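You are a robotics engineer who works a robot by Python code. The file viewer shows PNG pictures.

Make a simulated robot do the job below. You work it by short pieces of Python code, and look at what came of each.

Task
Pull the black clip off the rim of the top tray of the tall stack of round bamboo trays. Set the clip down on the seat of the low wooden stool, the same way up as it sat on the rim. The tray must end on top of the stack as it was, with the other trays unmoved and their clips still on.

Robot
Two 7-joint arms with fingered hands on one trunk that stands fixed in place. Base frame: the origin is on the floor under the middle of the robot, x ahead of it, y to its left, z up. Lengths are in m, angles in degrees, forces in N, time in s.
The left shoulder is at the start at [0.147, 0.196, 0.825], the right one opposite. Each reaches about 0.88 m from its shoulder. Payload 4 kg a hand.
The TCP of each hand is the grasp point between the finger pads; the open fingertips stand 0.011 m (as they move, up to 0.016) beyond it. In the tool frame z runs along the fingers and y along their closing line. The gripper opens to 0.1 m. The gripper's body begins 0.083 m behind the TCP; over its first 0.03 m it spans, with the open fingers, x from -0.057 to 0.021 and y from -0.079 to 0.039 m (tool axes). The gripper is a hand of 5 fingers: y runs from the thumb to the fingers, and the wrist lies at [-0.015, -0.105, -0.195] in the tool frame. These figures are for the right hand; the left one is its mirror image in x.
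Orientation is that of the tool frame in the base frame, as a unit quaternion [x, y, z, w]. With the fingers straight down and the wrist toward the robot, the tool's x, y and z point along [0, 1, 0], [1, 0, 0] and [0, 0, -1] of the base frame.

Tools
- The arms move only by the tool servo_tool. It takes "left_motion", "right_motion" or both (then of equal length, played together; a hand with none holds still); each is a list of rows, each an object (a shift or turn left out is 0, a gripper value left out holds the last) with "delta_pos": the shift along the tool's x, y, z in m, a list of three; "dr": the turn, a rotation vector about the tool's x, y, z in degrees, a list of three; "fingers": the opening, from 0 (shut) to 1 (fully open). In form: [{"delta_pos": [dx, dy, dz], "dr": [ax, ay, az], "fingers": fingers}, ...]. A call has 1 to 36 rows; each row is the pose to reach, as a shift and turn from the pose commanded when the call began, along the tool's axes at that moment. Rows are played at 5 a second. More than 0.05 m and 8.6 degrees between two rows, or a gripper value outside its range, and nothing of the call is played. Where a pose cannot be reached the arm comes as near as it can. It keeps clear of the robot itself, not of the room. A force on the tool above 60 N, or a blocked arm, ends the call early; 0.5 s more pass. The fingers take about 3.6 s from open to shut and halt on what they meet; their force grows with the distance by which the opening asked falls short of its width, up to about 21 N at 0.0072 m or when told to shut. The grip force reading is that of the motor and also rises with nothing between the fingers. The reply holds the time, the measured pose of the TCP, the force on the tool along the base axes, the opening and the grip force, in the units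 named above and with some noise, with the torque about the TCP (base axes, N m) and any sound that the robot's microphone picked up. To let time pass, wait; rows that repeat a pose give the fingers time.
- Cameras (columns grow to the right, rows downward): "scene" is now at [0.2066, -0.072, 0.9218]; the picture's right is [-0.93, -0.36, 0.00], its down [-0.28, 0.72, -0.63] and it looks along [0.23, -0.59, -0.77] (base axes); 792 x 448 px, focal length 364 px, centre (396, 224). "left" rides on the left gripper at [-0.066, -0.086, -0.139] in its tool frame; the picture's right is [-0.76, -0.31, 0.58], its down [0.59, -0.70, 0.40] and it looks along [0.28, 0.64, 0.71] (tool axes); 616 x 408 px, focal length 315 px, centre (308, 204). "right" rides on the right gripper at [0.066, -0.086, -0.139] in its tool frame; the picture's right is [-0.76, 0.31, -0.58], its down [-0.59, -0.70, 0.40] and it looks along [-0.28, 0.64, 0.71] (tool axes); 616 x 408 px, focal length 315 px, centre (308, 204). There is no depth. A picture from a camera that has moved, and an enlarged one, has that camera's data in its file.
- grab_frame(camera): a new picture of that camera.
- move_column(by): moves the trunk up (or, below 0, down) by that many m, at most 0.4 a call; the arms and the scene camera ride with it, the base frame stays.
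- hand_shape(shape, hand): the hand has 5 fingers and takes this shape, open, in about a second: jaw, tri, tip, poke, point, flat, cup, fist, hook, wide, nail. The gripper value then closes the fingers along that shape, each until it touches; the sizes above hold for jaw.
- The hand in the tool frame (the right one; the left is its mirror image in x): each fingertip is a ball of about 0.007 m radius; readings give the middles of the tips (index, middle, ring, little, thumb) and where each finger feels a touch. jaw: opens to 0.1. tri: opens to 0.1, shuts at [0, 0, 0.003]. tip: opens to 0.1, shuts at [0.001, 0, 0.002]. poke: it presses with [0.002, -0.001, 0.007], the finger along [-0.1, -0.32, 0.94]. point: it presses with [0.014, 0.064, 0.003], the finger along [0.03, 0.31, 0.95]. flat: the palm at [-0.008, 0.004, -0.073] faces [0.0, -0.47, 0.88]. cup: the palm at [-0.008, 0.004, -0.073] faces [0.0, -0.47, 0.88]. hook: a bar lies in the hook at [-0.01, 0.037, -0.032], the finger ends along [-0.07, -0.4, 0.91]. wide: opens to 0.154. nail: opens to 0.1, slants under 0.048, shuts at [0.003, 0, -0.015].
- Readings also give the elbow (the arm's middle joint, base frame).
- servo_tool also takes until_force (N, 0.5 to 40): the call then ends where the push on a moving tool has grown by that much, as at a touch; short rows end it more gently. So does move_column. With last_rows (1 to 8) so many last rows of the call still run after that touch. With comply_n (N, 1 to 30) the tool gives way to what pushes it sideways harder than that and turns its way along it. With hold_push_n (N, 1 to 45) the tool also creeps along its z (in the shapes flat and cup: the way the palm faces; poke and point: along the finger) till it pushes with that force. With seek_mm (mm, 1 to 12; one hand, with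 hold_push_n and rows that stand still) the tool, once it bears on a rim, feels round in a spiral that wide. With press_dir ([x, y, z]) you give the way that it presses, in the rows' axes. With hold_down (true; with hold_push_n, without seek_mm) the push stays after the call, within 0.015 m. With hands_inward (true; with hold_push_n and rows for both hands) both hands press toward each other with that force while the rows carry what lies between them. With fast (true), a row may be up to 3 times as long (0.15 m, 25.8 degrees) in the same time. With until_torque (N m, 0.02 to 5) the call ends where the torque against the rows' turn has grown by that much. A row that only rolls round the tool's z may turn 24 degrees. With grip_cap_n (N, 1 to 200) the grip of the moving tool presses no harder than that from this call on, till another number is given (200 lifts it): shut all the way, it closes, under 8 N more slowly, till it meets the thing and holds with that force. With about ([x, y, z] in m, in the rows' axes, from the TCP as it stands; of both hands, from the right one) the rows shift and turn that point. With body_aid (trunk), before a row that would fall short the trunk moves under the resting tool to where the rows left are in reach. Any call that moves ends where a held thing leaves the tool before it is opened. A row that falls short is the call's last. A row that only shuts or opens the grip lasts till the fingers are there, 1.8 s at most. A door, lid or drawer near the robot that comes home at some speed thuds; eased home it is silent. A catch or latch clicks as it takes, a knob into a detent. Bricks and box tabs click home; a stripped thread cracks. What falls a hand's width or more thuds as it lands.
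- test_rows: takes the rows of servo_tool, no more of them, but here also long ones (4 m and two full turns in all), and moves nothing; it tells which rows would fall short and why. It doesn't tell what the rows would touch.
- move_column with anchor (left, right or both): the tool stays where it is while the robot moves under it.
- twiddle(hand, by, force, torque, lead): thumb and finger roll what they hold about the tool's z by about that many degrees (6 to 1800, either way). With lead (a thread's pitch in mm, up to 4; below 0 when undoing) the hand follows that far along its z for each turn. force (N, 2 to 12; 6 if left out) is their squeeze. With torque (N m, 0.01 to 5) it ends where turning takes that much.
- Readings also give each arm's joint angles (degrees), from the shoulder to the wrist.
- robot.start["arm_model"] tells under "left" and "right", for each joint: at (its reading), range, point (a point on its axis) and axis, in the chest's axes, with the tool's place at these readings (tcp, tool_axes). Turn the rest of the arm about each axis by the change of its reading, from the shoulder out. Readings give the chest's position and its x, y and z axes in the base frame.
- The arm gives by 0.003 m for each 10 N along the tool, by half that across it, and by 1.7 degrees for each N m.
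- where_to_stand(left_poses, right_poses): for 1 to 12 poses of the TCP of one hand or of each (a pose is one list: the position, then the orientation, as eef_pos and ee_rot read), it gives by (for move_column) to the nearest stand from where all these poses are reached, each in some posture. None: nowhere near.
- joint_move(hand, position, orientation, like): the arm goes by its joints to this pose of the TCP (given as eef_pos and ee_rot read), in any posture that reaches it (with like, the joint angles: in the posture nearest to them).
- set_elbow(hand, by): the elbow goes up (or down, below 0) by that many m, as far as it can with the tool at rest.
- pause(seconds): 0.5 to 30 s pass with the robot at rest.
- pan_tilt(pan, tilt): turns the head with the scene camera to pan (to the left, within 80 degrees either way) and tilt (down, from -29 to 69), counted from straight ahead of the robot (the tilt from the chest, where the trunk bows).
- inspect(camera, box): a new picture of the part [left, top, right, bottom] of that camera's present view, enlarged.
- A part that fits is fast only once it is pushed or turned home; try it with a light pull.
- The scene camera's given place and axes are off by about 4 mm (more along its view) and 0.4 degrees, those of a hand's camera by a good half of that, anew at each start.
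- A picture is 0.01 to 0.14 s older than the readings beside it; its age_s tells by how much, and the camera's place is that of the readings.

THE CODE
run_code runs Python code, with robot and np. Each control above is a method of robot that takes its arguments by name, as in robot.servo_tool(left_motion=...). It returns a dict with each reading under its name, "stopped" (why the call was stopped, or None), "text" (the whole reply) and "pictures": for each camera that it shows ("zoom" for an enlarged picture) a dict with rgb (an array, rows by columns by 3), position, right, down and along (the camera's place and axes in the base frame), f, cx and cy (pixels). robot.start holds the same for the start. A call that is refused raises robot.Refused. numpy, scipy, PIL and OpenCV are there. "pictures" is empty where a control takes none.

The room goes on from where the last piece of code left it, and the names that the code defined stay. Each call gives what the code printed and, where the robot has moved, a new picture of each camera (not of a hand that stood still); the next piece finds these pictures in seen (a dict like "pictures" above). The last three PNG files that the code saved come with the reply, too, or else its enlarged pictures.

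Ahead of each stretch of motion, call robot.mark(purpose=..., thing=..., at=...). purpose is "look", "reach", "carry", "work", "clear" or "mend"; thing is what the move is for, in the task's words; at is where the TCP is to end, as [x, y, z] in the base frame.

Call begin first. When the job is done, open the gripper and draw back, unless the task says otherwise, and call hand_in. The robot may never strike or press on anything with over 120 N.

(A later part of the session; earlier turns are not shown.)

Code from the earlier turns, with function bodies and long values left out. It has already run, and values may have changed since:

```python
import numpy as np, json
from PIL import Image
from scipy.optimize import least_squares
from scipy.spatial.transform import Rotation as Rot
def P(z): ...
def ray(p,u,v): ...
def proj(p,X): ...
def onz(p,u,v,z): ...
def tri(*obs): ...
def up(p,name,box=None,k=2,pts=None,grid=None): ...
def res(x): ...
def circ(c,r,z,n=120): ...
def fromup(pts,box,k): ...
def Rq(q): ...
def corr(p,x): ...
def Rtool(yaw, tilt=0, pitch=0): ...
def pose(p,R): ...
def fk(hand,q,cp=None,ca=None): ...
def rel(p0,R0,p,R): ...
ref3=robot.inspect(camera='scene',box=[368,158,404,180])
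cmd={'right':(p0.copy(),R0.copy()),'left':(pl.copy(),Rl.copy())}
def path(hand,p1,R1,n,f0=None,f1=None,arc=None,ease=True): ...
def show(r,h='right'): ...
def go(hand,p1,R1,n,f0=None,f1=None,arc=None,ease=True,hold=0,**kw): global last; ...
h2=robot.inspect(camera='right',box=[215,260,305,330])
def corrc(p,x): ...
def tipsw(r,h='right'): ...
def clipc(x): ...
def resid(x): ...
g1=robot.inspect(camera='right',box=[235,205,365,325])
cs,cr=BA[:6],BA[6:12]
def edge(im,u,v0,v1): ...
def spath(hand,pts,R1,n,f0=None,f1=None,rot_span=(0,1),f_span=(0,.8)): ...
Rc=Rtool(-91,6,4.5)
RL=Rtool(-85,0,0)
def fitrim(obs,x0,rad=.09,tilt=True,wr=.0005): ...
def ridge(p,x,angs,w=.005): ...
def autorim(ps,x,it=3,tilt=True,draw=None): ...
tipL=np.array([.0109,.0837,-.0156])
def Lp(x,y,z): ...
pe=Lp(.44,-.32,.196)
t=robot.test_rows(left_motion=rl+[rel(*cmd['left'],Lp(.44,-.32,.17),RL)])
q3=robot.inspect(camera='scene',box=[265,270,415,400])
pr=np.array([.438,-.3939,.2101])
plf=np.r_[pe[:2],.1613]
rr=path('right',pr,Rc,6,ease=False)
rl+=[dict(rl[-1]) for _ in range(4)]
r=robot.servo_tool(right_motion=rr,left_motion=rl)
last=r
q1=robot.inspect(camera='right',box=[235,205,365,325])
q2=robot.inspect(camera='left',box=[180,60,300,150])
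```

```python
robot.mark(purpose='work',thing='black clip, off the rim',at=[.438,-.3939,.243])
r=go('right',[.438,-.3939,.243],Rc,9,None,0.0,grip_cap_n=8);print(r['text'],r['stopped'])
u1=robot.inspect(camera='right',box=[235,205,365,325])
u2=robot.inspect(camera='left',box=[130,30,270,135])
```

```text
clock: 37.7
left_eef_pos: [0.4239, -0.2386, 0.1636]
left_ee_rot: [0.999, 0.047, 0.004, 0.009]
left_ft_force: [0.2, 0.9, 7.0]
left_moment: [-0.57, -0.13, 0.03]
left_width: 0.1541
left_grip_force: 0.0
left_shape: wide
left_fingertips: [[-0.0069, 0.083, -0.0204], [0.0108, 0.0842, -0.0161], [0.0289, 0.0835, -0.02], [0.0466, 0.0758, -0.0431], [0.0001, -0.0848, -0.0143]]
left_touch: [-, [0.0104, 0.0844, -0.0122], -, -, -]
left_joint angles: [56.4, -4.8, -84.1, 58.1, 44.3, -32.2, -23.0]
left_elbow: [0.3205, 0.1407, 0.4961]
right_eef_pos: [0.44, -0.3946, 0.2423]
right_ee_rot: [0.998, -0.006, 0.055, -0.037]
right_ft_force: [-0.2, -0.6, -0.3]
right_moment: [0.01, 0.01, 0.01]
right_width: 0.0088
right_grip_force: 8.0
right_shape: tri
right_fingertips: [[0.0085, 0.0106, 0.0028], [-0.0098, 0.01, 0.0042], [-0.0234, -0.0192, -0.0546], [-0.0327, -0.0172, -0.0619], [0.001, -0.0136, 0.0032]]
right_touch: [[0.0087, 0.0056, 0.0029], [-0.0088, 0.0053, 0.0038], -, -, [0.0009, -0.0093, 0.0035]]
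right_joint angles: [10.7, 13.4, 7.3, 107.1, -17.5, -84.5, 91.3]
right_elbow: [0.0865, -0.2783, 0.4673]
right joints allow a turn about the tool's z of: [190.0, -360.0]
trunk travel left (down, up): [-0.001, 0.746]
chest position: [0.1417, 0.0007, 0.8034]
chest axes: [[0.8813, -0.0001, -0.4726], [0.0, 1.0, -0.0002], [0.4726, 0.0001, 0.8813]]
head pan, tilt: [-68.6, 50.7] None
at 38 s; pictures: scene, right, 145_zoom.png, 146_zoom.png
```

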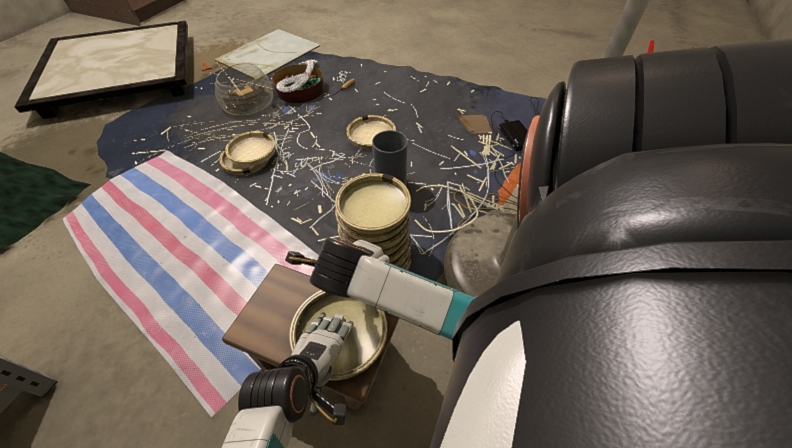

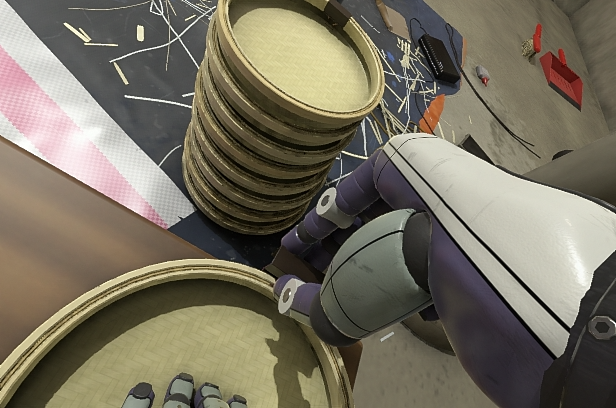

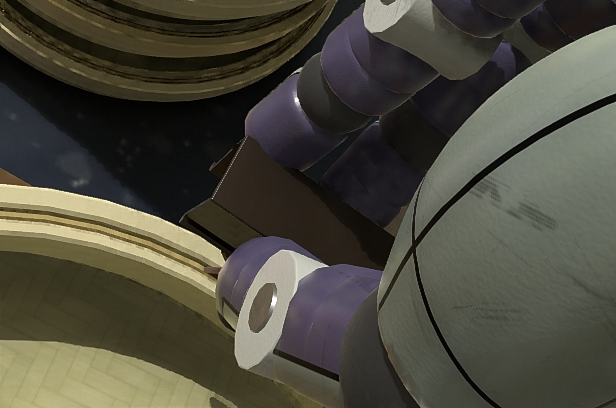

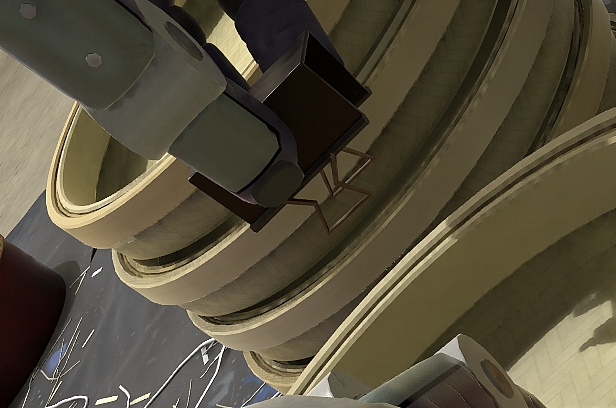

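```python
offR=last
def model(d):
    L,W,H,w2,Hw,ww,lw=d;L/=2;W/=2
    return dict(A=[L,-W,0],B=[-L,-W,0],C=[-L,W,0],D=[L,W,0],a=[L,-w2,-H],b=[-L,-w2,-H],c=[-L,w2,-H],d=[L,w2,-H],wa=[lw,-ww,-Hw],wb=[-lw,-ww,-Hw],wc=[-lw,ww,-Hw],wd=[lw,ww,-Hw])
obsR=dict(A=(246,136),D=(211,198),d=(180,222),a=(210,170))
obsL=dict(C=(303,63),B=(307,31),D=(189,179),c=(367,121),d=(255,230),b=(370,92),wd=(329,233),wc=(371,194),wb=(371,157),wa=(334,194))
obs0=[(h2,dict(A=(222,64),B=(449,201),D=(168,165),d=(133,188),wd=(174,251),wc=(257,300))),(g1,dict(A=(247,126),B=(400,221),C=(378,291),D=(217,191),d=(186,211)))]
def rs(x):
    M=model(x[12:19]);R=Rot.from_rotvec(x[3:6]).as_matrix();r=list(x[6:9]/.003)+list(x[9:12]/np.radians(.3))
    for p,o in ((corrc(P(u1),cr),obsR),(corrc(P(u2),x[6:12]),obsL)):
        for k,uv in o.items(): r+=list((proj(p,x[:3]+R@np.array(M[k]))-uv)/1.5)
    R=Rot.from_rotvec(x[22:25]).as_matrix()
    for k,uv in obs0[0][1].items(): r+=list((proj(corrc(P(h2),cr),x[19:22]+R@np.array(M[k]))-uv)/2)
    for k,uv in dict(A=(346,148),B=(518,200),C=(486,251),D=(311,198),d=(315,256),c=(488,306),wd=(373,320),wc=(433,338)).items(): r+=list((proj(corrc(P(ref3),cs),x[19:22]+R@np.array(M[k]))-uv)/2.5)
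    return r
f=least_squares(rs,[.439,-.394,.245,0,0,0]+[0]*6+[.0314,.0133,.014,.007,.024,.007,.006,.51,-.7316,.2426,0,0,0],x_scale=.01)
print(f.x[:3],np.degrees(f.x[3:6]),f.x[6:12],f.x[12:19],f.x[19:22],np.degrees(f.x[22:25]),np.round(f.fun,1))
print(np.degrees(np.sqrt(np.diag(np.linalg.inv(f.jac.T@f.jac)))[3:6]))
CF=f.x
Rt=Rq(offR['right_ee_rot']);Rclip=Rot.from_rotvec(CF[3:6]).as_matrix()
clip_in_tool=(Rt.T@(CF[:3]-offR['right_eef_pos']),Rt.T@Rclip);print(clip_in_tool)
```

```text
[ 0.4396 -0.3924  0.2415] [ 2.7157  0.3697 -3.8904] [-0.0024 -0.0005  0.0004 -0.0013  0.0008  0.0004] [0.0315 0.0129 0.0141 0.0057 0.0231 0.0071 0.0058] [ 0.5103 -0.7317  0.2426] [-2.3224 -0.3957 -1.623 ] [-0.8 -0.2  0.1 -0.3  0.1  0.1 -0.4  0.7 -0.   1.1  0.2 -0.5  0.3 -1.4
 -0.9 -0.3  0.2 -0.4  0.6 -0.3 -0.1  0.1  0.9 -0.6 -0.3 -0.  -0.1  0.
 -1.   0.5  1.1  0.4 -0.4  0.8 -0.   0.1  0.3 -0.2  0.2 -0.3 -0.1 -1.
  0.8  1.   0.3 -0.2 -1.1  0.  -0.1 -0.   0.   0.3 -0.1  0.4  0.4  0.5
  0.6  1.6 -1.6 -0.9 -0.2 -0.3]
[0.7007 0.4218 0.7059]
(array([-0.0005, -0.0022,  0.0009]), array([[ 0.9918,  0.0567,  0.1147],
       [ 0.0602, -0.9978, -0.027 ],
       [ 0.113 ,  0.0337, -0.993 ]]))
at 38 s; pictures: none, as the robot has not moved
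```

```python
Rp=Rot.from_euler('z',0,degrees=True).as_matrix()@clip_in_tool[1].T
print(Rp)
pp=np.array([.588,-.305,.212])
RL2=Rtool(-50,0,0);pL2=np.array([.385,-.05,.33])
rl=spath('left',[np.r_[pe[:2]+[0,.006],.20],[.412,-.18,.25],pL2],RL2,18,rot_span=(.25,1))
rr=[{'delta_pos':[0,0,0]} for _ in range(3)]+spath('right',[[.52,-.358,.247],[.572,-.316,.236],pp],Rp,15)
t=robot.test_rows(right_motion=rr,left_motion=rl);print(t['text'])
if 'every row' in t['text']:
    robot.mark(purpose='carry',thing='black clip, to the seat of the stool',at=[.588,-.305,.19])
    r=robot.servo_tool(right_motion=rr,left_motion=rl);last=r;print(r['text'],r['stopped'])
    if not r['stopped']: cmd['right']=(pp,Rp);cmd['left']=(pL2,RL2)
    v1=robot.inspect(camera='right',box=[235,205,365,325])
    lp=robot.grab_frame(camera='left')['pictures']['left'];u,v=proj(lp,[.588,-.303,.195]);print(u,v)
    boxL=[int(u-30),int(v-20),int(u+30),int(v+20)]
    v2=robot.inspect(camera='left',box=boxL)
```

```text
[[ 0.9918  0.0602  0.113 ]
 [ 0.0567 -0.9978  0.0337]
 [ 0.1147 -0.027  -0.993 ]]
every row is in reach
left fingertips at the last pose, as now bent (base frame): [[0.433, -0.116, 0.351], [0.448, -0.107, 0.347], [0.461, -0.096, 0.351], [0.47, -0.078, 0.374], [0.331, 0.015, 0.345]]
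right fingertips at the last pose, as now bent (base frame): [[0.599, -0.315, 0.21], [0.581, -0.315, 0.207], [0.559, -0.289, 0.265], [0.55, -0.292, 0.271], [0.59, -0.291, 0.21]]
clock: 41.6
left_eef_pos: [0.4, -0.1285, 0.3027]
left_ee_rot: [0.971, 0.239, 0.002, 0.003]
left_ft_force: [-0.1, -0.4, -0.2]
left_moment: [0.02, 0.01, -0.03]
left_width: 0.154
left_grip_force: 0.1
left_shape: wide
left_fingertips: [[-0.0069, 0.083, -0.0204], [0.0108, 0.0842, -0.0161], [0.0289, 0.0835, -0.02], [0.0466, 0.0758, -0.0431], [0.0001, -0.0848, -0.0143]]
left_joint angles: [47.6, 18.8, -73.9, 111.1, 14.0, -61.7, 16.3]
left_elbow: [0.2768, 0.2813, 0.4812]
right_eef_pos: [0.5465, -0.3394, 0.2454]
right_ee_rot: [0.998, 0.016, 0.055, -0.024]
right_ft_force: [0.2, -1.0, 0.1]
right_moment: [0.0, -0.03, -0.03]
right_width: 0.0077
right_grip_force: 7.8
right_shape: tri
right_fingertips: [[0.0085, 0.0106, 0.0028], [-0.0096, 0.0107, 0.0036], [-0.0234, -0.0192, -0.0546], [-0.0327, -0.0172, -0.0619], [-0.0008, -0.0141, 0.0024]]
right_touch: [[0.0079, 0.0065, 0.0031], [-0.0092, 0.0055, 0.0036], -, -, [-0.0009, -0.0084, 0.0031]]
right_joint angles: [28.3, 12.5, -4.9, 93.2, -22.2, -88.8, 95.5]
right_elbow: [0.1917, -0.2687, 0.461]
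left joints allow a turn about the tool's z of: [140.0, -70.0]
right joints allow a turn about the tool's z of: [140.0, -110.0]
the left forearm leant on something, up to 55 N
trunk travel left (down, up): [-0.001, 0.746]
chest position: [0.1424, -0.0001, 0.8036]
chest axes: [[0.8816, 0.0, -0.4721], [0.0, 1.0, 0.0001], [0.4721, -0.0001, 0.8816]]
head pan, tilt: [-68.6, 50.7]
hardest press of base, trunk or arm so far: 47 N
stops so far: 1
stopped in row 14 (left hand): the arm was blocked (forearm on something outside); the commanded pose is now the measured one stopped in row 14 (left hand): the arm was blocked (forearm on something outside); the commanded pose is now the measured one
255.0727905933536 173.06499386210263
at 42 s; hardest press of base, trunk or arm so far: 47 N; pictures: scene, right, left, 150_zoom.png, 152_zoom.png
```

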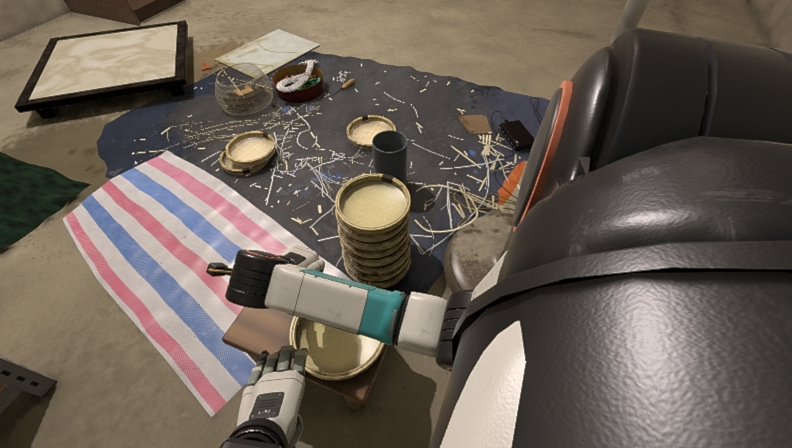

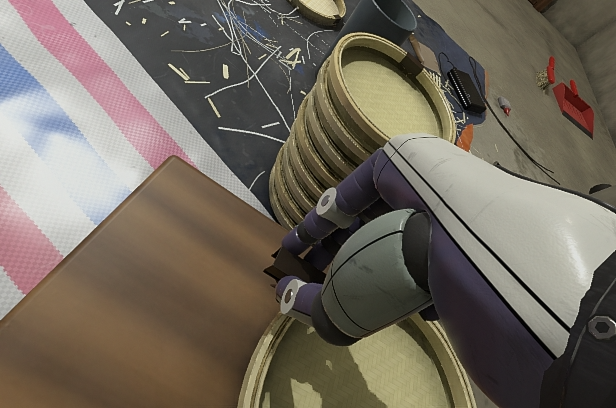

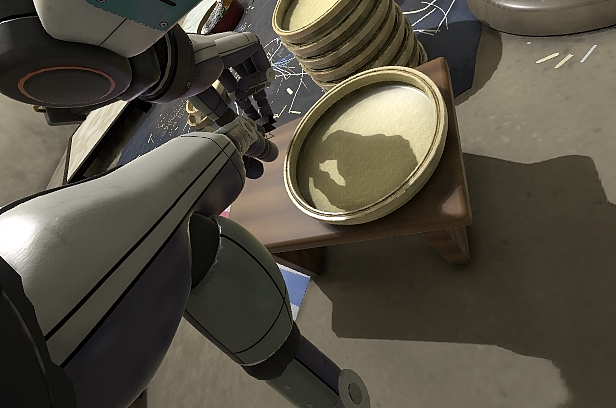

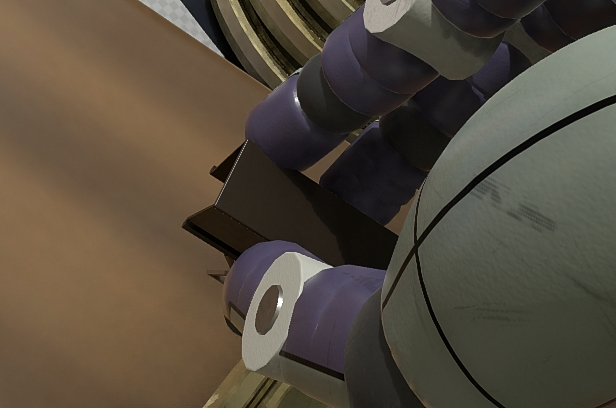

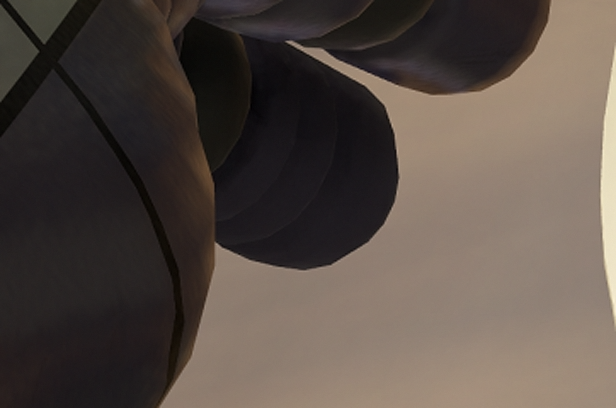

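```python
bumpR=last
for h in ('left','right'): cmd[h]=(np.array(last[h+'_eef_pos']),Rq(last[h+'_ee_rot']))
robot.mark(purpose='look',thing='what the left forearm touched',at=[float(v) for v in cmd['left'][0]])
r=robot.pan_tilt(pan=50,tilt=52);last=r;print(r['text'])
```

```text
clock: 44.0
left_eef_pos: [0.3999, -0.1283, 0.3026]
left_ee_rot: [0.971, 0.239, 0.002, 0.003]
left_ft_force: [-0.4, 0.2, 0.4]
left_moment: [0.0, 0.02, 0.0]
left_width: 0.154
left_grip_force: 0.0
left_shape: wide
left_fingertips: [[-0.0069, 0.083, -0.0204], [0.0108, 0.0842, -0.0161], [0.0289, 0.0835, -0.02], [0.0466, 0.0758, -0.0431], [0.0001, -0.0848, -0.0143]]
left_joint angles: [47.5, 18.8, -73.9, 111.1, 13.9, -61.6, 16.3]
left_elbow: [0.2768, 0.2813, 0.4812]
right_eef_pos: [0.5464, -0.3394, 0.2452]
right_ee_rot: [0.998, 0.016, 0.055, -0.024]
right_ft_force: [-0.3, 0.1, 0.4]
right_moment: [0.0, -0.05, -0.01]
right_width: 0.0081
right_grip_force: 8.1
right_shape: tri
right_fingertips: [[0.0095, 0.0109, 0.0027], [-0.0096, 0.0107, 0.0036], [-0.0234, -0.0192, -0.0546], [-0.0327, -0.0172, -0.0619], [-0.0008, -0.0141, 0.0024]]
right_touch: [[0.0085, 0.0059, 0.0029], [-0.0081, 0.0059, 0.0033], -, -, [-0.0014, -0.0084, 0.0032]]
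right_joint angles: [28.3, 12.5, -4.9, 93.2, -22.2, -88.8, 95.5]
right_elbow: [0.1917, -0.2687, 0.461]
trunk travel left (down, up): [-0.001, 0.746]
chest position: [0.1424, -0.0001, 0.8036]
chest axes: [[0.8816, 0.0, -0.4721], [0.0, 1.0, 0.0001], [0.4721, -0.0001, 0.8816]]
head pan, tilt: [50.0, 52.1]
hardest press of base, trunk or arm so far: 47 N
stops so far: 1
at 44 s; hardest press of base, trunk or arm so far: 47 N; pictures: scene
```

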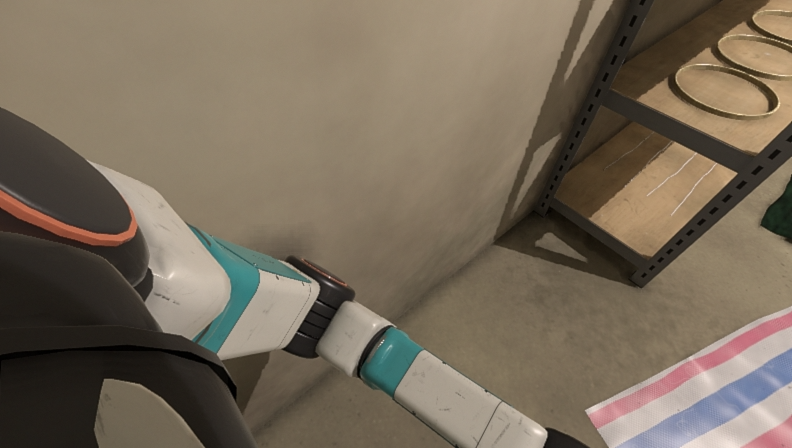

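```python
p=corrc(seen['scene'],cs);print(onz(p,495,243,0),onz(p,400,325,0))
qa=np.array(last['left_joint angles']);qb=np.array([11.4,1.8,-54.7,128.6,-40.3,-89.6,41.1])
def lcam(p,R): return dict(position=p+R@[-.066,-.086,-.139],right=R@[-.76,-.31,.58],down=R@[.59,-.70,.40],along=R@[.28,.64,.71],f=315,cx=308,cy=204)
for u in np.linspace(0,1,11):
    p,R,pts=fk('left',qa+(qb-qa)*u,last['chest position'],last['chest axes'])
    print(round(u,1),'tcp',p,'elb',pts[3],'tip',p+R@tipL,'see',proj(lcam(p,R),[.588,-.303,.185]).round())
```

```text
[0.8613 0.347  0.    ] [0.4806 0.3338 0.    ]
0.0 tcp [ 0.4001 -0.1284  0.3029] elb [0.2785 0.2791 0.4818] tip [ 0.4486 -0.1974  0.3192] see [260. 178.]
0.1 tcp [ 0.3948 -0.1348  0.3116] elb [0.2601 0.2694 0.4731] tip [ 0.4477 -0.2001  0.329 ] see [271. 177.]
0.2 tcp [ 0.3912 -0.1385  0.3208] elb [0.241  0.2597 0.4657] tip [ 0.4489 -0.1993  0.3394] see [284. 174.]
0.3 tcp [ 0.3891 -0.1394  0.3303] elb [0.2214 0.25   0.4598] tip [ 0.4519 -0.1946  0.3497] see [299. 168.]
0.4 tcp [ 0.3881 -0.1372  0.3398] elb [0.2012 0.2403 0.4553] tip [ 0.4559 -0.1859  0.3597] see [316. 159.]
0.5 tcp [ 0.3877 -0.1318  0.3488] elb [0.1807 0.2305 0.4523] tip [ 0.4604 -0.1728  0.3689] see [336. 148.]
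0.6 tcp [ 0.3876 -0.123   0.3571] elb [0.16   0.2208 0.4508] tip [ 0.4646 -0.1552  0.377 ] see [359. 134.]
0.7 tcp [ 0.3872 -0.1108  0.3645] elb [0.1392 0.2111 0.4509] tip [ 0.4677 -0.1334  0.3838] see [386. 118.]
0.8 tcp [ 0.3858 -0.0954  0.3709] elb [0.1184 0.2014 0.4525] tip [ 0.4689 -0.1074  0.3891] see [418. 100.]
0.9 tcp [ 0.383  -0.077   0.3762] elb [0.0978 0.1917 0.4556] tip [ 0.4672 -0.0778  0.3932] see [458.  78.]
1.0 tcp [ 0.3782 -0.0558  0.3807] elb [0.0775 0.1821 0.4602] tip [ 0.4619 -0.0449  0.3962] see [509.  53.]
at 44 s; hardest press of base, trunk or arm so far: 47 N; pictures: none, as the robot has not moved
```

```python
q=qa+(qb-qa)*.85
p,R,pts=fk('left',q,last['chest position'],last['chest axes'])
robot.mark(purpose='mend',thing='left arm, away from the wall',at=[float(v) for v in p])
r=robot.joint_move(hand='left',position=[float(v) for v in p],orientation=[float(v) for v in Rot.from_matrix(R).as_quat()],like=[float(v) for v in q]);print(r['text'],r['stopped'])
cmd['left']=(p,R)
r=robot.pan_tilt(pan=-68.6,tilt=50.7);last=r
v1=robot.inspect(camera='right',box=[235,205,365,325])
lp=robot.grab_frame(camera='left')['pictures']['left'];u,v=proj(lp,[.546,-.338,.235]);print(u,v)
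v2=robot.inspect(camera='left',box=[int(u-39),max(0,int(v-26)),int(u+39),max(0,int(v-26))+52])
```

```text
clock: 45.7
left_eef_pos: [0.3858, -0.0867, 0.3729]
left_ee_rot: [0.777, 0.63, 0.004, 0.016]
left_ft_force: [0.2, 0.0, -0.3]
left_moment: [0.01, 0.0, -0.03]
left_width: 0.154
left_grip_force: 0.0
left_shape: wide
left_fingertips: [[-0.0069, 0.083, -0.0204], [0.0108, 0.0842, -0.0161], [0.0289, 0.0835, -0.02], [0.0466, 0.0758, -0.0431], [0.0001, -0.0848, -0.0143]]
left_joint angles: [17.2, 4.8, -57.7, 125.8, -31.9, -85.2, 38.0]
left_elbow: [0.109, 0.1989, 0.4534]
right_eef_pos: [0.5463, -0.3395, 0.2451]
right_ee_rot: [0.998, 0.016, 0.055, -0.024]
right_ft_force: [-0.1, -0.6, -0.3]
right_moment: [0.0, -0.01, -0.01]
right_width: 0.0067
right_grip_force: 8.1
right_shape: tri
right_fingertips: [[0.0095, 0.0109, 0.0027], [-0.0092, 0.0104, 0.0035], [-0.0234, -0.0192, -0.0546], [-0.0327, -0.0172, -0.0619], [0.0001, -0.0136, 0.0042]]
right_touch: [[0.0091, 0.0058, 0.003], [-0.0092, 0.0053, 0.0042], -, -, [-0.0007, -0.0088, 0.0031]]
right_joint angles: [28.3, 12.5, -5.0, 93.0, -22.2, -88.7, 95.5]
right_elbow: [0.1904, -0.2665, 0.4598]
trunk travel left (down, up): [-0.001, 0.746]
chest position: [0.1412, 0.0001, 0.8051]
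chest axes: [[0.882, 0.0, -0.4712], [0.0, 1.0, 0.0001], [0.4712, -0.0001, 0.882]]
head pan, tilt: [50.0, 52.1]
hardest press of base, trunk or arm so far: 47 N
stops so far: 1 None
472.784820289502 44.555796841175436
at 48 s; hardest press of base, trunk or arm so far: 47 N; pictures: scene, left, 158_zoom.png, 160_zoom.png
```

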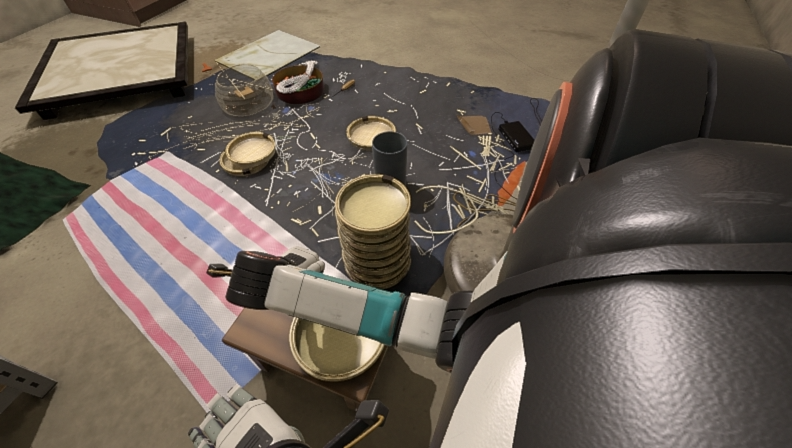

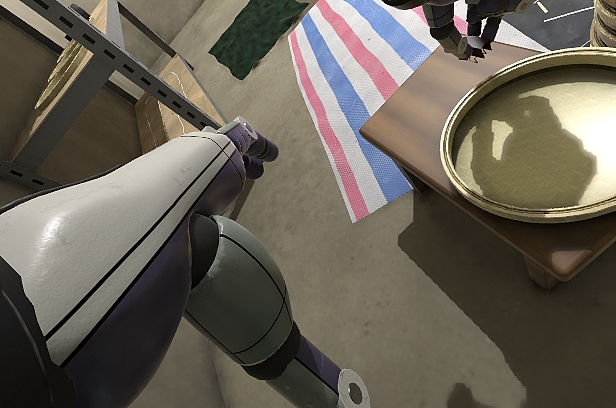

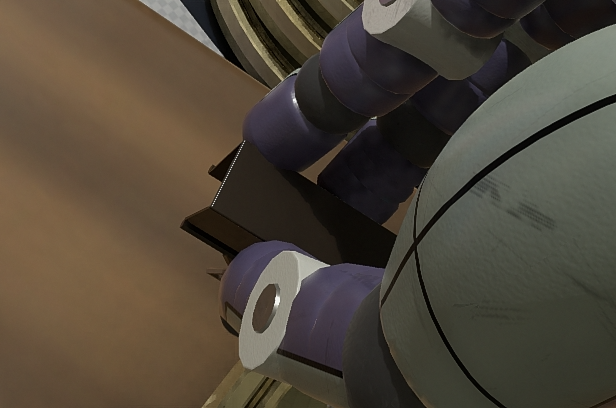

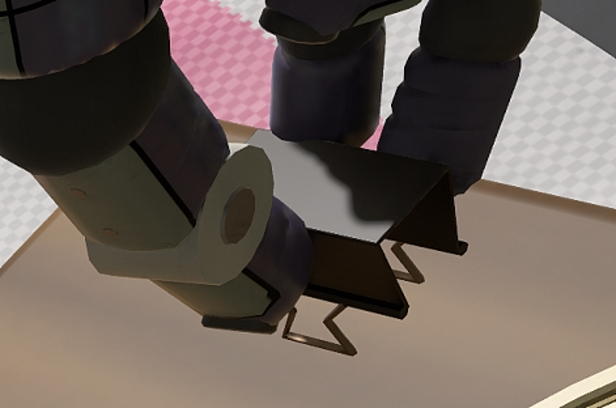

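```python
cl=CF[6:12]
def fitclip(obs,x0):
    M=model(CF[12:19])
    def rs(x):
        R=Rot.from_rotvec(x[3:6]).as_matrix();r=list(x[6:9]/.004)
        for j,(p,o) in enumerate(obs):
            for k,uv in o.items(): r+=list((proj(p,x[:3]+(x[6:9] if j else 0)+R@np.array(M[k]))-uv)/2)
        return r
    f=least_squares(rs,list(x0)+[0]*6,x_scale=.01);return f.x,np.round(f.fun,1)
x,e=fitclip([(corrc(P(v1),cr),dict(A=(244,141),D=(211,206),d=(180,226),a=(209,172))),(corrc(P(v2),cl),dict(C=(378,243),B=(449,167),A=(256,129),c=(404,314),b=(464,250),wc=(355,353),wd=(285,335),wb=(423,281)))],[.546,-.338,.245])
print(x[:3],np.degrees(x[3:6]),x[6:],e)
Rt=Rq(last['right_ee_rot']);cit=(Rt.T@(x[:3]-last['right_eef_pos']),Rt.T@Rot.from_rotvec(x[3:6]).as_matrix());print(cit)
print(Rot.from_matrix(cit[1]@clip_in_tool[1].T).as_rotvec(degrees=True))
```

```text
[ 0.5469 -0.3378  0.2431] [-0.916   0.3411  1.2618] [-0.002   0.0018 -0.002 ] [-0.5  0.5 -0.5 -0.5  0.4 -0.2  0.6  0.6 -0.1  0.2 -0.8  0.3 -0.2  0.1
 -0.5  1.6  0.9 -0.2  0.4  0.2 -0.3 -2.   0.7  0.   1.2 -0.  -2.2]
(array([ 0.0004, -0.0014,  0.0022]), array([[ 0.9931,  0.0056,  0.1168],
       [ 0.0129, -0.998 , -0.062 ],
       [ 0.1162,  0.0631, -0.9912]]))
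[-1.6776 -0.2478 -2.9221]
at 48 s; hardest press of base, trunk or arm so far: 47 N; pictures: none, as the robot has not moved
```

```python
Rp=cit[1].T;pp=np.array([.588,-.305,.208])
robot.mark(purpose='carry',thing='black clip, to the seat of the stool',at=[.588,-.305,.19])
rr=spath('right',[[.578,-.313,.233],pp],Rp,10)
r=robot.servo_tool(right_motion=rr);last=r;show(r)
if not r['stopped']:
    cmd['right']=(pp,Rp)
    r=go('right',[.588,-.305,.188],Rp,14,ease=False,until_force=1.8);show(r)
w1=robot.inspect(camera='right',box=[235,205,365,325])
lp=robot.grab_frame(camera='left')['pictures']['left'];u,v=proj(lp,[.588,-.303,.183]);boxL=[int(u-39),int(v-26),int(u+39),int(v+26)]
w2=robot.inspect(camera='left',box=boxL)
```

```text
clock: 50.4
right_eef_pos: [0.5879, -0.3041, 0.2068]
right_ee_rot: [0.998, 0.007, 0.06, -0.03]
right_ft_force: [1.1, 0.2, 0.4]
right_moment: [0.0, 0.01, -0.02]
right_width: 0.0074
right_grip_force: 8.3
right_shape: tri
right_fingertips: [[0.0078, 0.011, 0.0037], [-0.0092, 0.0104, 0.0035], [-0.0234, -0.0192, -0.0546], [-0.0327, -0.0172, -0.0619], [0.0001, -0.0136, 0.0042]]
right_touch: [[0.0088, 0.0066, 0.0028], [-0.009, 0.0045, 0.0036], -, -, [-0.0002, -0.0089, 0.0039]]
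right_joint angles: [37.1, 12.7, -14.3, 78.3, -19.8, -85.3, 105.9]
right_elbow: [0.2384, -0.2648, 0.4679]
right joints allow a turn about the tool's z of: [110.0, -360.0]
chest position: [0.1419, 0.0005, 0.8039]
hardest press of base, trunk or arm so far: 47 N
stops so far: 1
stopped None
clock: 52.4
right_eef_pos: [0.5894, -0.3041, 0.1984]
right_ee_rot: [0.998, 0.007, 0.06, -0.03]
right_ft_force: [0.4, 0.0, 0.9]
right_moment: [-0.02, -0.01, 0.0]
right_width: 0.0089
right_grip_force: 7.9
right_shape: tri
right_fingertips: [[0.0078, 0.011, 0.0037], [-0.0079, 0.0113, 0.0038], [-0.0234, -0.0192, -0.0546], [-0.0327, -0.0172, -0.0619], [0.0004, -0.014, 0.0034]]
right_touch: [[0.0078, 0.0048, 0.003], [-0.0079, 0.0062, 0.0045], -, -, [0.0002, -0.0083, 0.0026]]
right_joint angles: [37.5, 12.3, -14.3, 76.2, -20.1, -83.9, 106.4]
right_elbow: [0.2421, -0.2629, 0.4677]
right joints allow a turn about the tool's z of: [100.0, -360.0]
chest position: [0.1419, 0.0005, 0.8039]
hardest press of base, trunk or arm so far: 47 N
stops so far: 1
stopped in row 8 (right hand): the force on the tool changed by as much as was asked; the commanded pose now lies on the row's line, as far along as the tool got
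stopped stopped in row 8 (right hand): the force on the tool changed by as much as was asked; the commanded pose now lies on the row's line, as far along as the tool got
at 52 s; hardest press of base, trunk or arm so far: 47 N; pictures: scene, right, 164_zoom.png, 166_zoom.png
```

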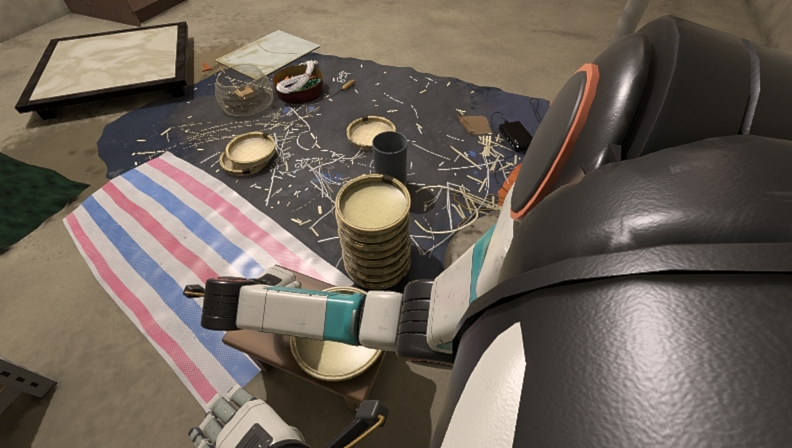

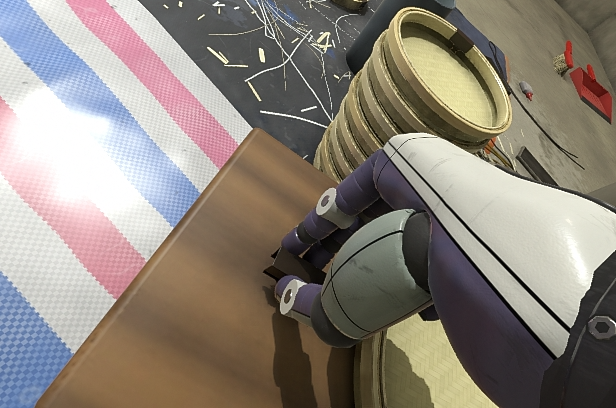

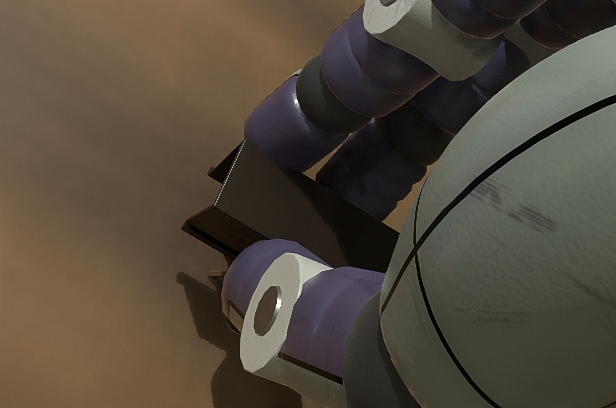

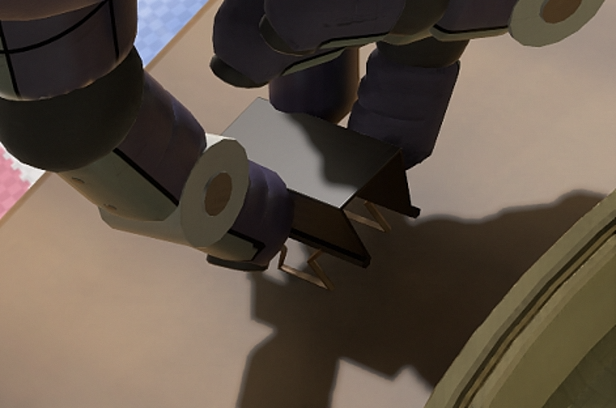

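```python
r=robot.pause(seconds=1.0);show(r);last=r
w2=robot.inspect(camera='left',box=boxL)
a=P(w2)['rgb'].astype(float)/255;Image.fromarray((np.clip(a*1.6,0,1)**.6*255).astype(np.uint8)).crop((200,130,480,340)).resize((1120,840),Image.BICUBIC).save('a.png')
```

```text
clock: 53.4
right_eef_pos: [0.5885, -0.3044, 0.2014]
right_ee_rot: [0.998, 0.007, 0.06, -0.03]
right_ft_force: [0.1, 0.0, 0.9]
right_mean force: [0.27, 0.23, 1.08]
right_moment: [0.01, 0.01, 0.01]
right_width: 0.0089
right_grip_force: 7.6
right_shape: tri
right_fingertips: [[0.0078, 0.011, 0.0037], [-0.0079, 0.0113, 0.0038], [-0.0234, -0.0192, -0.0546], [-0.0327, -0.0172, -0.0619], [0.0004, -0.014, 0.0034]]
right_touch: [[0.0083, 0.0055, 0.0027], [-0.0087, 0.0063, 0.0041], -, -, [0.0003, -0.0085, 0.0036]]
right_joint angles: [37.4, 12.3, -14.3, 76.4, -20.1, -83.9, 106.4]
right_elbow: [0.2442, -0.2643, 0.4684]
chest position: [0.1419, 0.0006, 0.8039]
hardest press of base, trunk or arm so far: 47 N
stops so far: 1
stopped None
at 53 s; hardest press of base, trunk or arm so far: 47 N; pictures: scene, a.png
```

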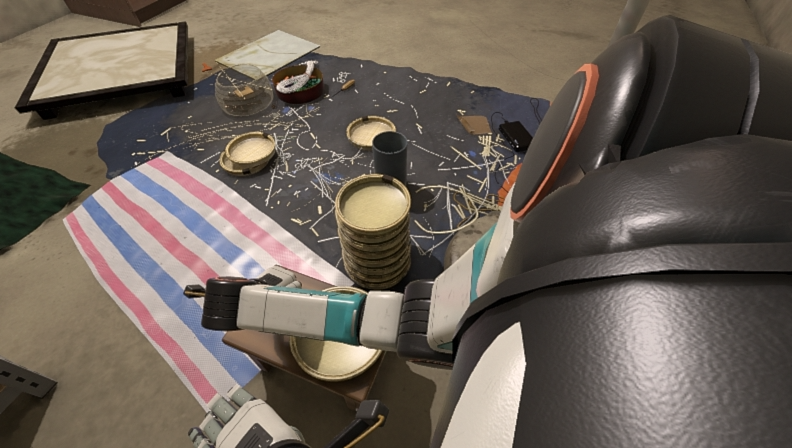

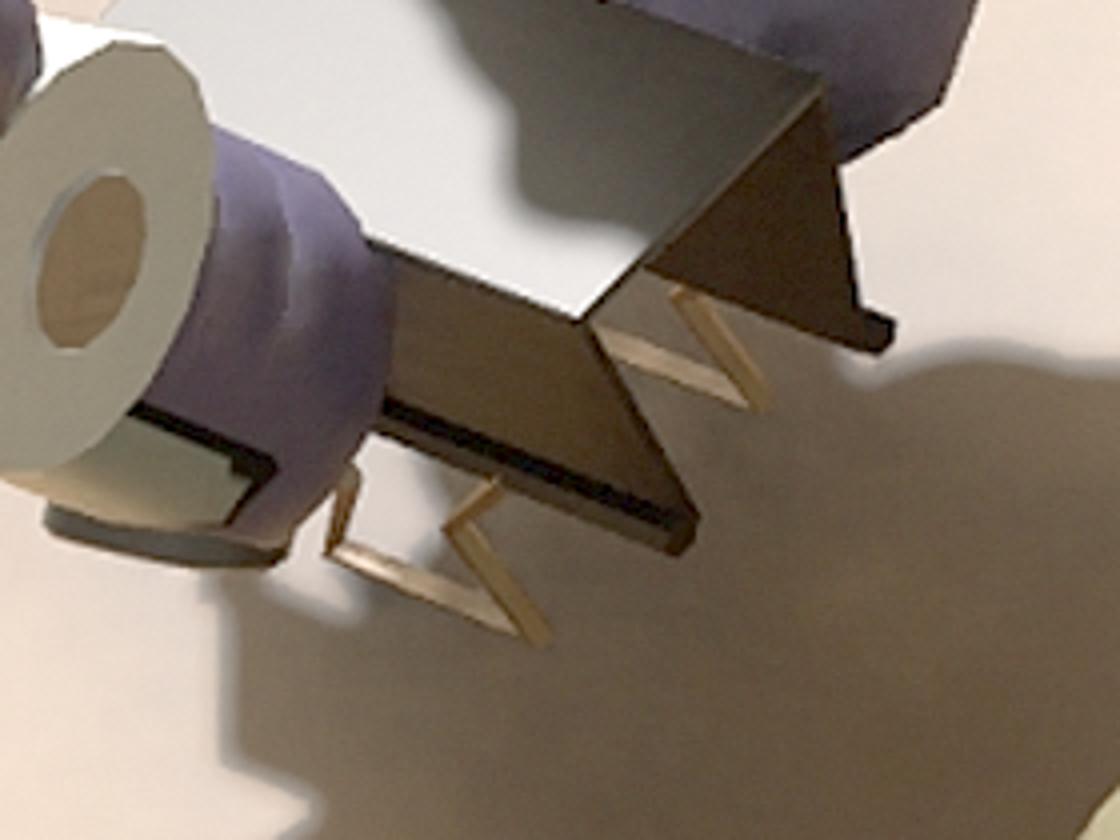

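```python
cmd['right']=(np.array([.588,-.305,.2]),Rp)
robot.mark(purpose='clear',thing='black clip on the stool',at=[.588,-.305,.245])
r=robot.servo_tool(right_motion=[{'fingers':f} for f in (.1,.135,.17,.21,.25,.29,.33)]);last=r;show(r)
w1=robot.inspect(camera='right',box=[235,205,365,325])
w2=robot.inspect(camera='left',box=boxL)
```

```text
clock: 55.6
right_eef_pos: [0.5886, -0.3044, 0.2014]
right_ee_rot: [0.998, 0.007, 0.06, -0.03]
right_ft_force: [-0.6, 0.2, -0.5]
right_mean force: [0.07, 0.06, 0.24]
right_moment: [0.0, 0.03, -0.01]
right_width: 0.0315
right_grip_force: 0.0
right_shape: tri
right_fingertips: [[0.0096, 0.0229, 0.0034], [-0.0081, 0.0229, 0.0042], [-0.0232, -0.0172, -0.0415], [-0.0334, -0.0162, -0.049], [-0.0005, -0.024, 0.0027]]
right_joint angles: [37.4, 12.3, -14.3, 76.4, -20.1, -83.9, 106.3]
right_elbow: [0.2442, -0.2643, 0.4684]
right joints allow a turn about the tool's z of: [100.0, -360.0]
chest position: [0.1419, 0.0005, 0.8039]
hardest press of base, trunk or arm so far: 47 N
stops so far: 1
stopped None
at 56 s; hardest press of base, trunk or arm so far: 47 N; pictures: scene, right, 172_zoom.png, 173_zoom.png
```

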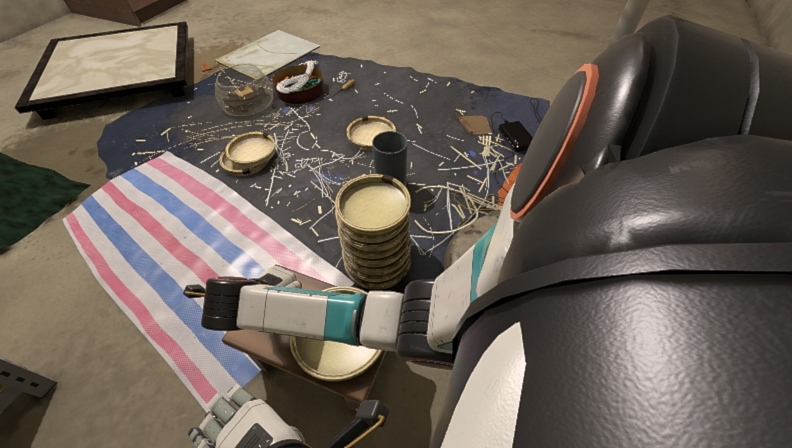

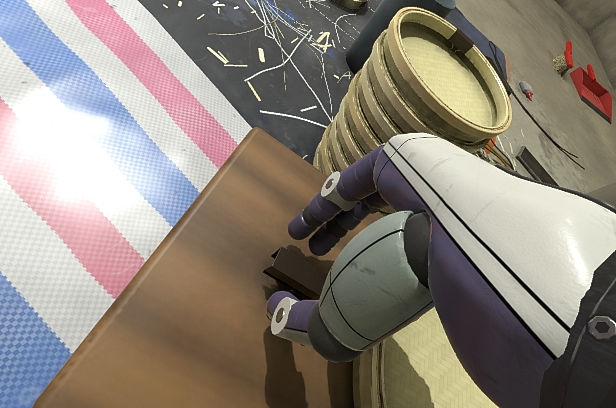

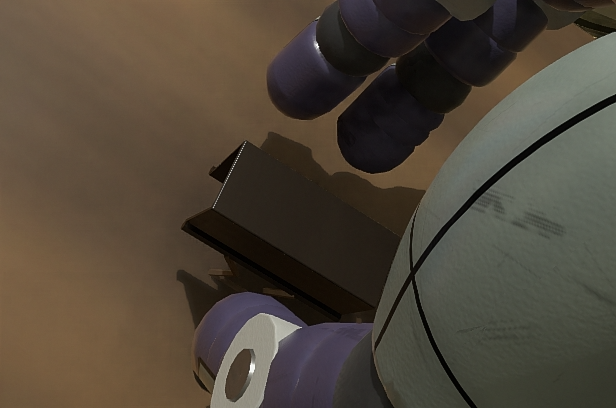

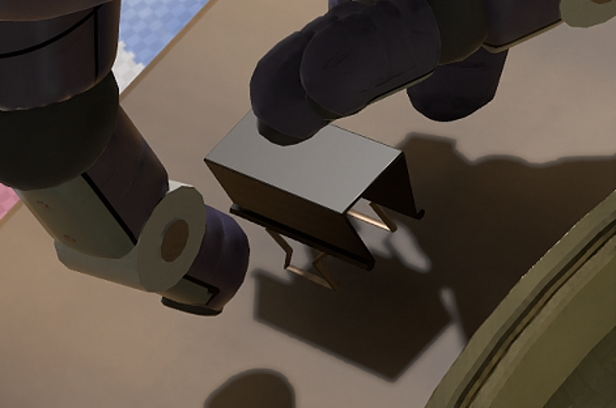

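```python
Rg2=Rtool(-92,6,0);pg=np.array([.435,-.392,.232])
rr=spath('right',[[.588,-.305,.226],[.575,-.312,.247],[.51,-.352,.258],[.447,-.386,.247],pg],Rg2,18,rot_span=(.2,1))
t=robot.test_rows(right_motion=rr);print(t['text'])
if 'every row' in t['text']:
    robot.mark(purpose='reach',thing='rim of the top tray',at=[.435,-.392,.2])
    r=robot.servo_tool(right_motion=rr);last=r;show(r)
    if not r['stopped']: cmd['right']=(pg,Rg2)
    x1=robot.inspect(camera='right',box=[0,200,345,408])
    x2=robot.inspect(camera='scene',box=[215,255,415,400])
    x3=robot.inspect(camera='left',box=[380,30,616,240])
    print(autorim([(corrc(P(x1),cr),np.r_[np.arange(-90,-20,3)])],[.438,-.302,.202,0,0,.09],draw='x'))
```

```text
every row is in reach
right fingertips at the last pose, as now bent (base frame): [[0.444, -0.414, 0.229], [0.427, -0.414, 0.227], [0.409, -0.373, 0.27], [0.398, -0.373, 0.277], [0.436, -0.367, 0.229]]
clock: 59.8
right_eef_pos: [0.4352, -0.3902, 0.2324]
right_ee_rot: [0.998, -0.018, 0.052, 0.002]
right_ft_force: [-1.0, -0.3, 0.5]
right_moment: [0.0, -0.01, 0.06]
right_width: 0.0321
right_grip_force: 0.1
right_shape: tri
right_fingertips: [[0.0096, 0.0229, 0.0034], [-0.0081, 0.0229, 0.0042], [-0.0232, -0.0172, -0.0415], [-0.0334, -0.0162, -0.049], [-0.0005, -0.024, 0.0027]]
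right_joint angles: [10.7, 22.0, -3.9, 104.6, -17.9, -87.8, 105.6]
right_elbow: [0.0928, -0.3239, 0.4787]
right joints allow a turn about the tool's z of: [90.0, -360.0]
chest position: [0.142, 0.0005, 0.8037]
hardest press of base, trunk or arm so far: 47 N
stops so far: 1
stopped None
(array([ 0.4585, -0.2214,  0.3796, -0.0022,  0.0124,  0.09  ]), np.float64(8.03523914072457e-13), [9])
at 60 s; hardest press of base, trunk or arm so far: 47 N; pictures: scene, right, x0.png
```

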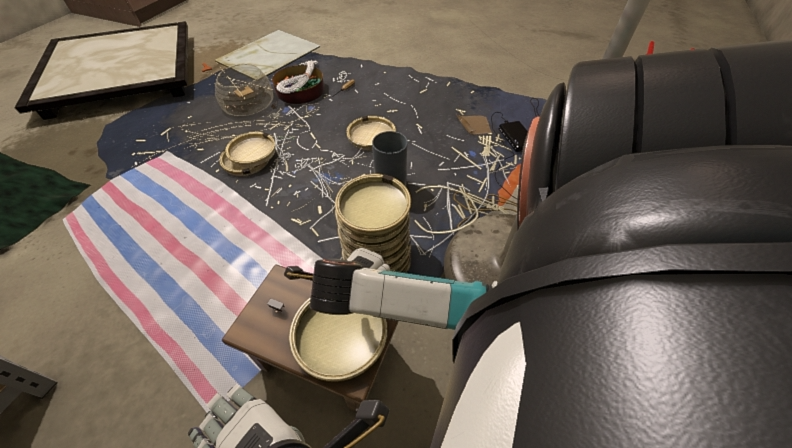

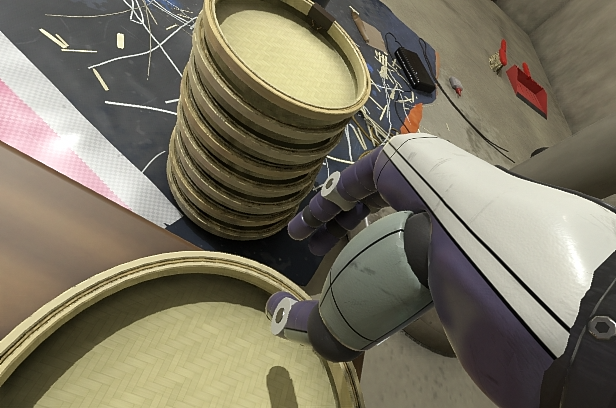

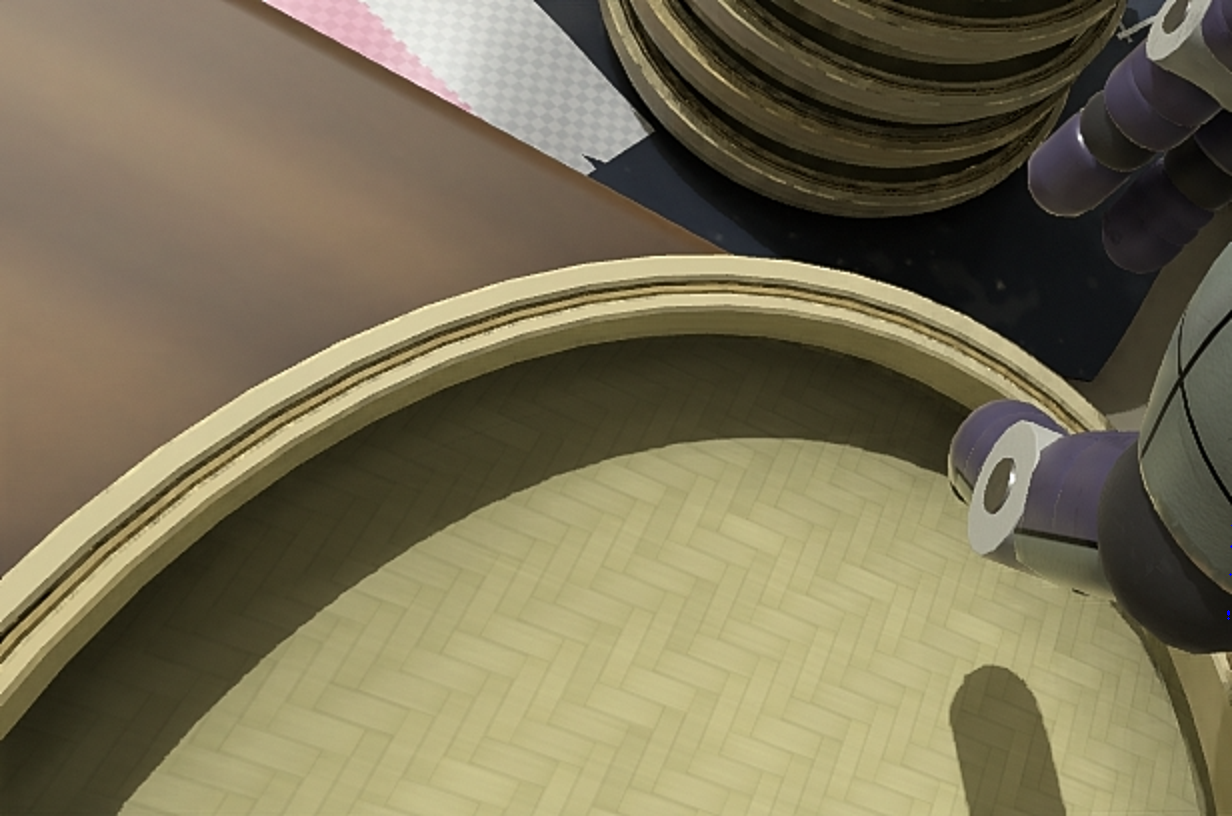

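```python
pts=fromup([(4,648),(100,556),(200,472),(300,408),(400,360),(500,322),(600,298),(700,288),(800,292),(900,320),(1000,373),(1060,421)],(0,0),2)
def lev(p,pts,z,rad=None):
    X=np.array([onz(p,u,v,z) for u,v in pts])
    f=least_squares(lambda x:np.hypot(X[:,0]-x[0],X[:,1]-x[1])-(rad or x[2]),[X[:,0].mean()-.02,X[:,1].mean()+.04,.09]);return f.x,round(np.std(f.fun),5)
ps=ridge(corrc(P(x2),cs),[.436,-.3006,.2107,.0138,.0046,.09],np.r_[np.arange(-30,215,5)],w=.003)
for z in (.198,.201,.204,.207):
    print(z,lev(corrc(P(x1),cr),pts,z),lev(corrc(P(x1),cr),pts,z,.0903),lev(corrc(P(x2),cs),ps,z))
```

```text
0.198 (array([ 0.4403, -0.3022,  0.0907]), np.float64(0.0003)) (array([ 0.4406, -0.3026,  0.09  ]), np.float64(0.0003)) (array([ 0.44  , -0.3052,  0.0912]), np.float64(0.0001))
0.201 (array([ 0.4412, -0.3023,  0.0892]), np.float64(0.00029)) (array([ 0.4404, -0.3013,  0.09  ]), np.float64(0.00033)) (array([ 0.439 , -0.3042,  0.0908]), np.float64(0.0001))
0.204 (array([ 0.442 , -0.3023,  0.0877]), np.float64(0.00029)) (array([ 0.4402, -0.3   ,  0.09  ]), np.float64(0.00047)) (array([ 0.4381, -0.3032,  0.0904]), np.float64(0.0001))
0.207 (array([ 0.4428, -0.3024,  0.0863]), np.float64(0.00028)) (array([ 0.44  , -0.2987,  0.09  ]), np.float64(0.00064)) (array([ 0.4372, -0.3022,  0.09  ]), np.float64(0.0001))
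at 60 s; hardest press of base, trunk or arm so far: 47 N; pictures: none, as the robot has not moved
```

```python
G2=np.array([.437,-.3925,.198])
robot.mark(purpose='reach',thing='rim of the top tray',at=[float(v) for v in G2])
r=go('right',G2,Rg2,7,.33,.25);show(r)
if not r['stopped'] and abs(r['right_ft_force'][2])<2:
    r=robot.servo_tool(right_motion=[{'fingers':f} for f in (.21,.17,.14,.11,.08,0,0)],grip_cap_n=15);last=r;show(r)
y1=robot.inspect(camera='right',box=[235,205,365,325])
y2=robot.inspect(camera='left',box=[500,20,616,110])
```

```text
clock: 61.7
right_eef_pos: [0.4359, -0.3908, 0.1973]
right_ee_rot: [0.998, -0.018, 0.052, 0.001]
right_ft_force: [0.4, 1.1, -0.2]
right_moment: [0.0, -0.04, 0.0]
right_width: 0.0256
right_grip_force: 0.0
right_shape: tri
right_fingertips: [[0.0084, 0.0198, 0.0046], [-0.0094, 0.0195, 0.0037], [-0.0248, -0.0162, -0.0413], [-0.0334, -0.0162, -0.049], [0.0008, -0.0212, 0.0016]]
right_joint angles: [12.3, 21.2, -5.7, 97.5, -18.9, -82.9, 108.3]
right_elbow: [0.1005, -0.3178, 0.477]
right joints allow a turn about the tool's z of: [190.0, -360.0]
chest position: [0.1421, 0.0005, 0.8035]
hardest press of base, trunk or arm so far: 47 N
stops so far: 1
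stopped None
clock: 64.4
right_eef_pos: [0.4358, -0.3909, 0.1973]
right_ee_rot: [0.998, -0.018, 0.052, 0.002]
right_ft_force: [0.8, -0.1, -0.5]
right_mean force: [-0.04, 0.11, 0.11]
right_moment: [-0.02, 0.04, 0.04]
right_width: 0.0088
right_grip_force: 15.3
right_shape: tri
right_fingertips: [[0.0082, 0.0102, 0.0032], [-0.0093, 0.01, 0.0025], [-0.0231, -0.0201, -0.0512], [-0.0323, -0.0178, -0.0608], [0.0009, -0.0076, 0.0024]]
right_touch: [[0.0081, 0.0045, 0.0031], [-0.0092, 0.0054, 0.0026], -, -, [0.0012, -0.0017, 0.002]]
right_joint angles: [12.3, 21.2, -5.7, 97.5, -19.0, -82.9, 108.3]
right_elbow: [0.1005, -0.3178, 0.477]
right joints allow a turn about the tool's z of: [190.0, -360.0]
chest position: [0.1421, 0.0005, 0.8035]
hardest press of base, trunk or arm so far: 47 N
stops so far: 1
stopped None
at 64 s; hardest press of base, trunk or arm so far: 47 N; pictures: scene, right, 183_zoom.png, 184_zoom.png
```

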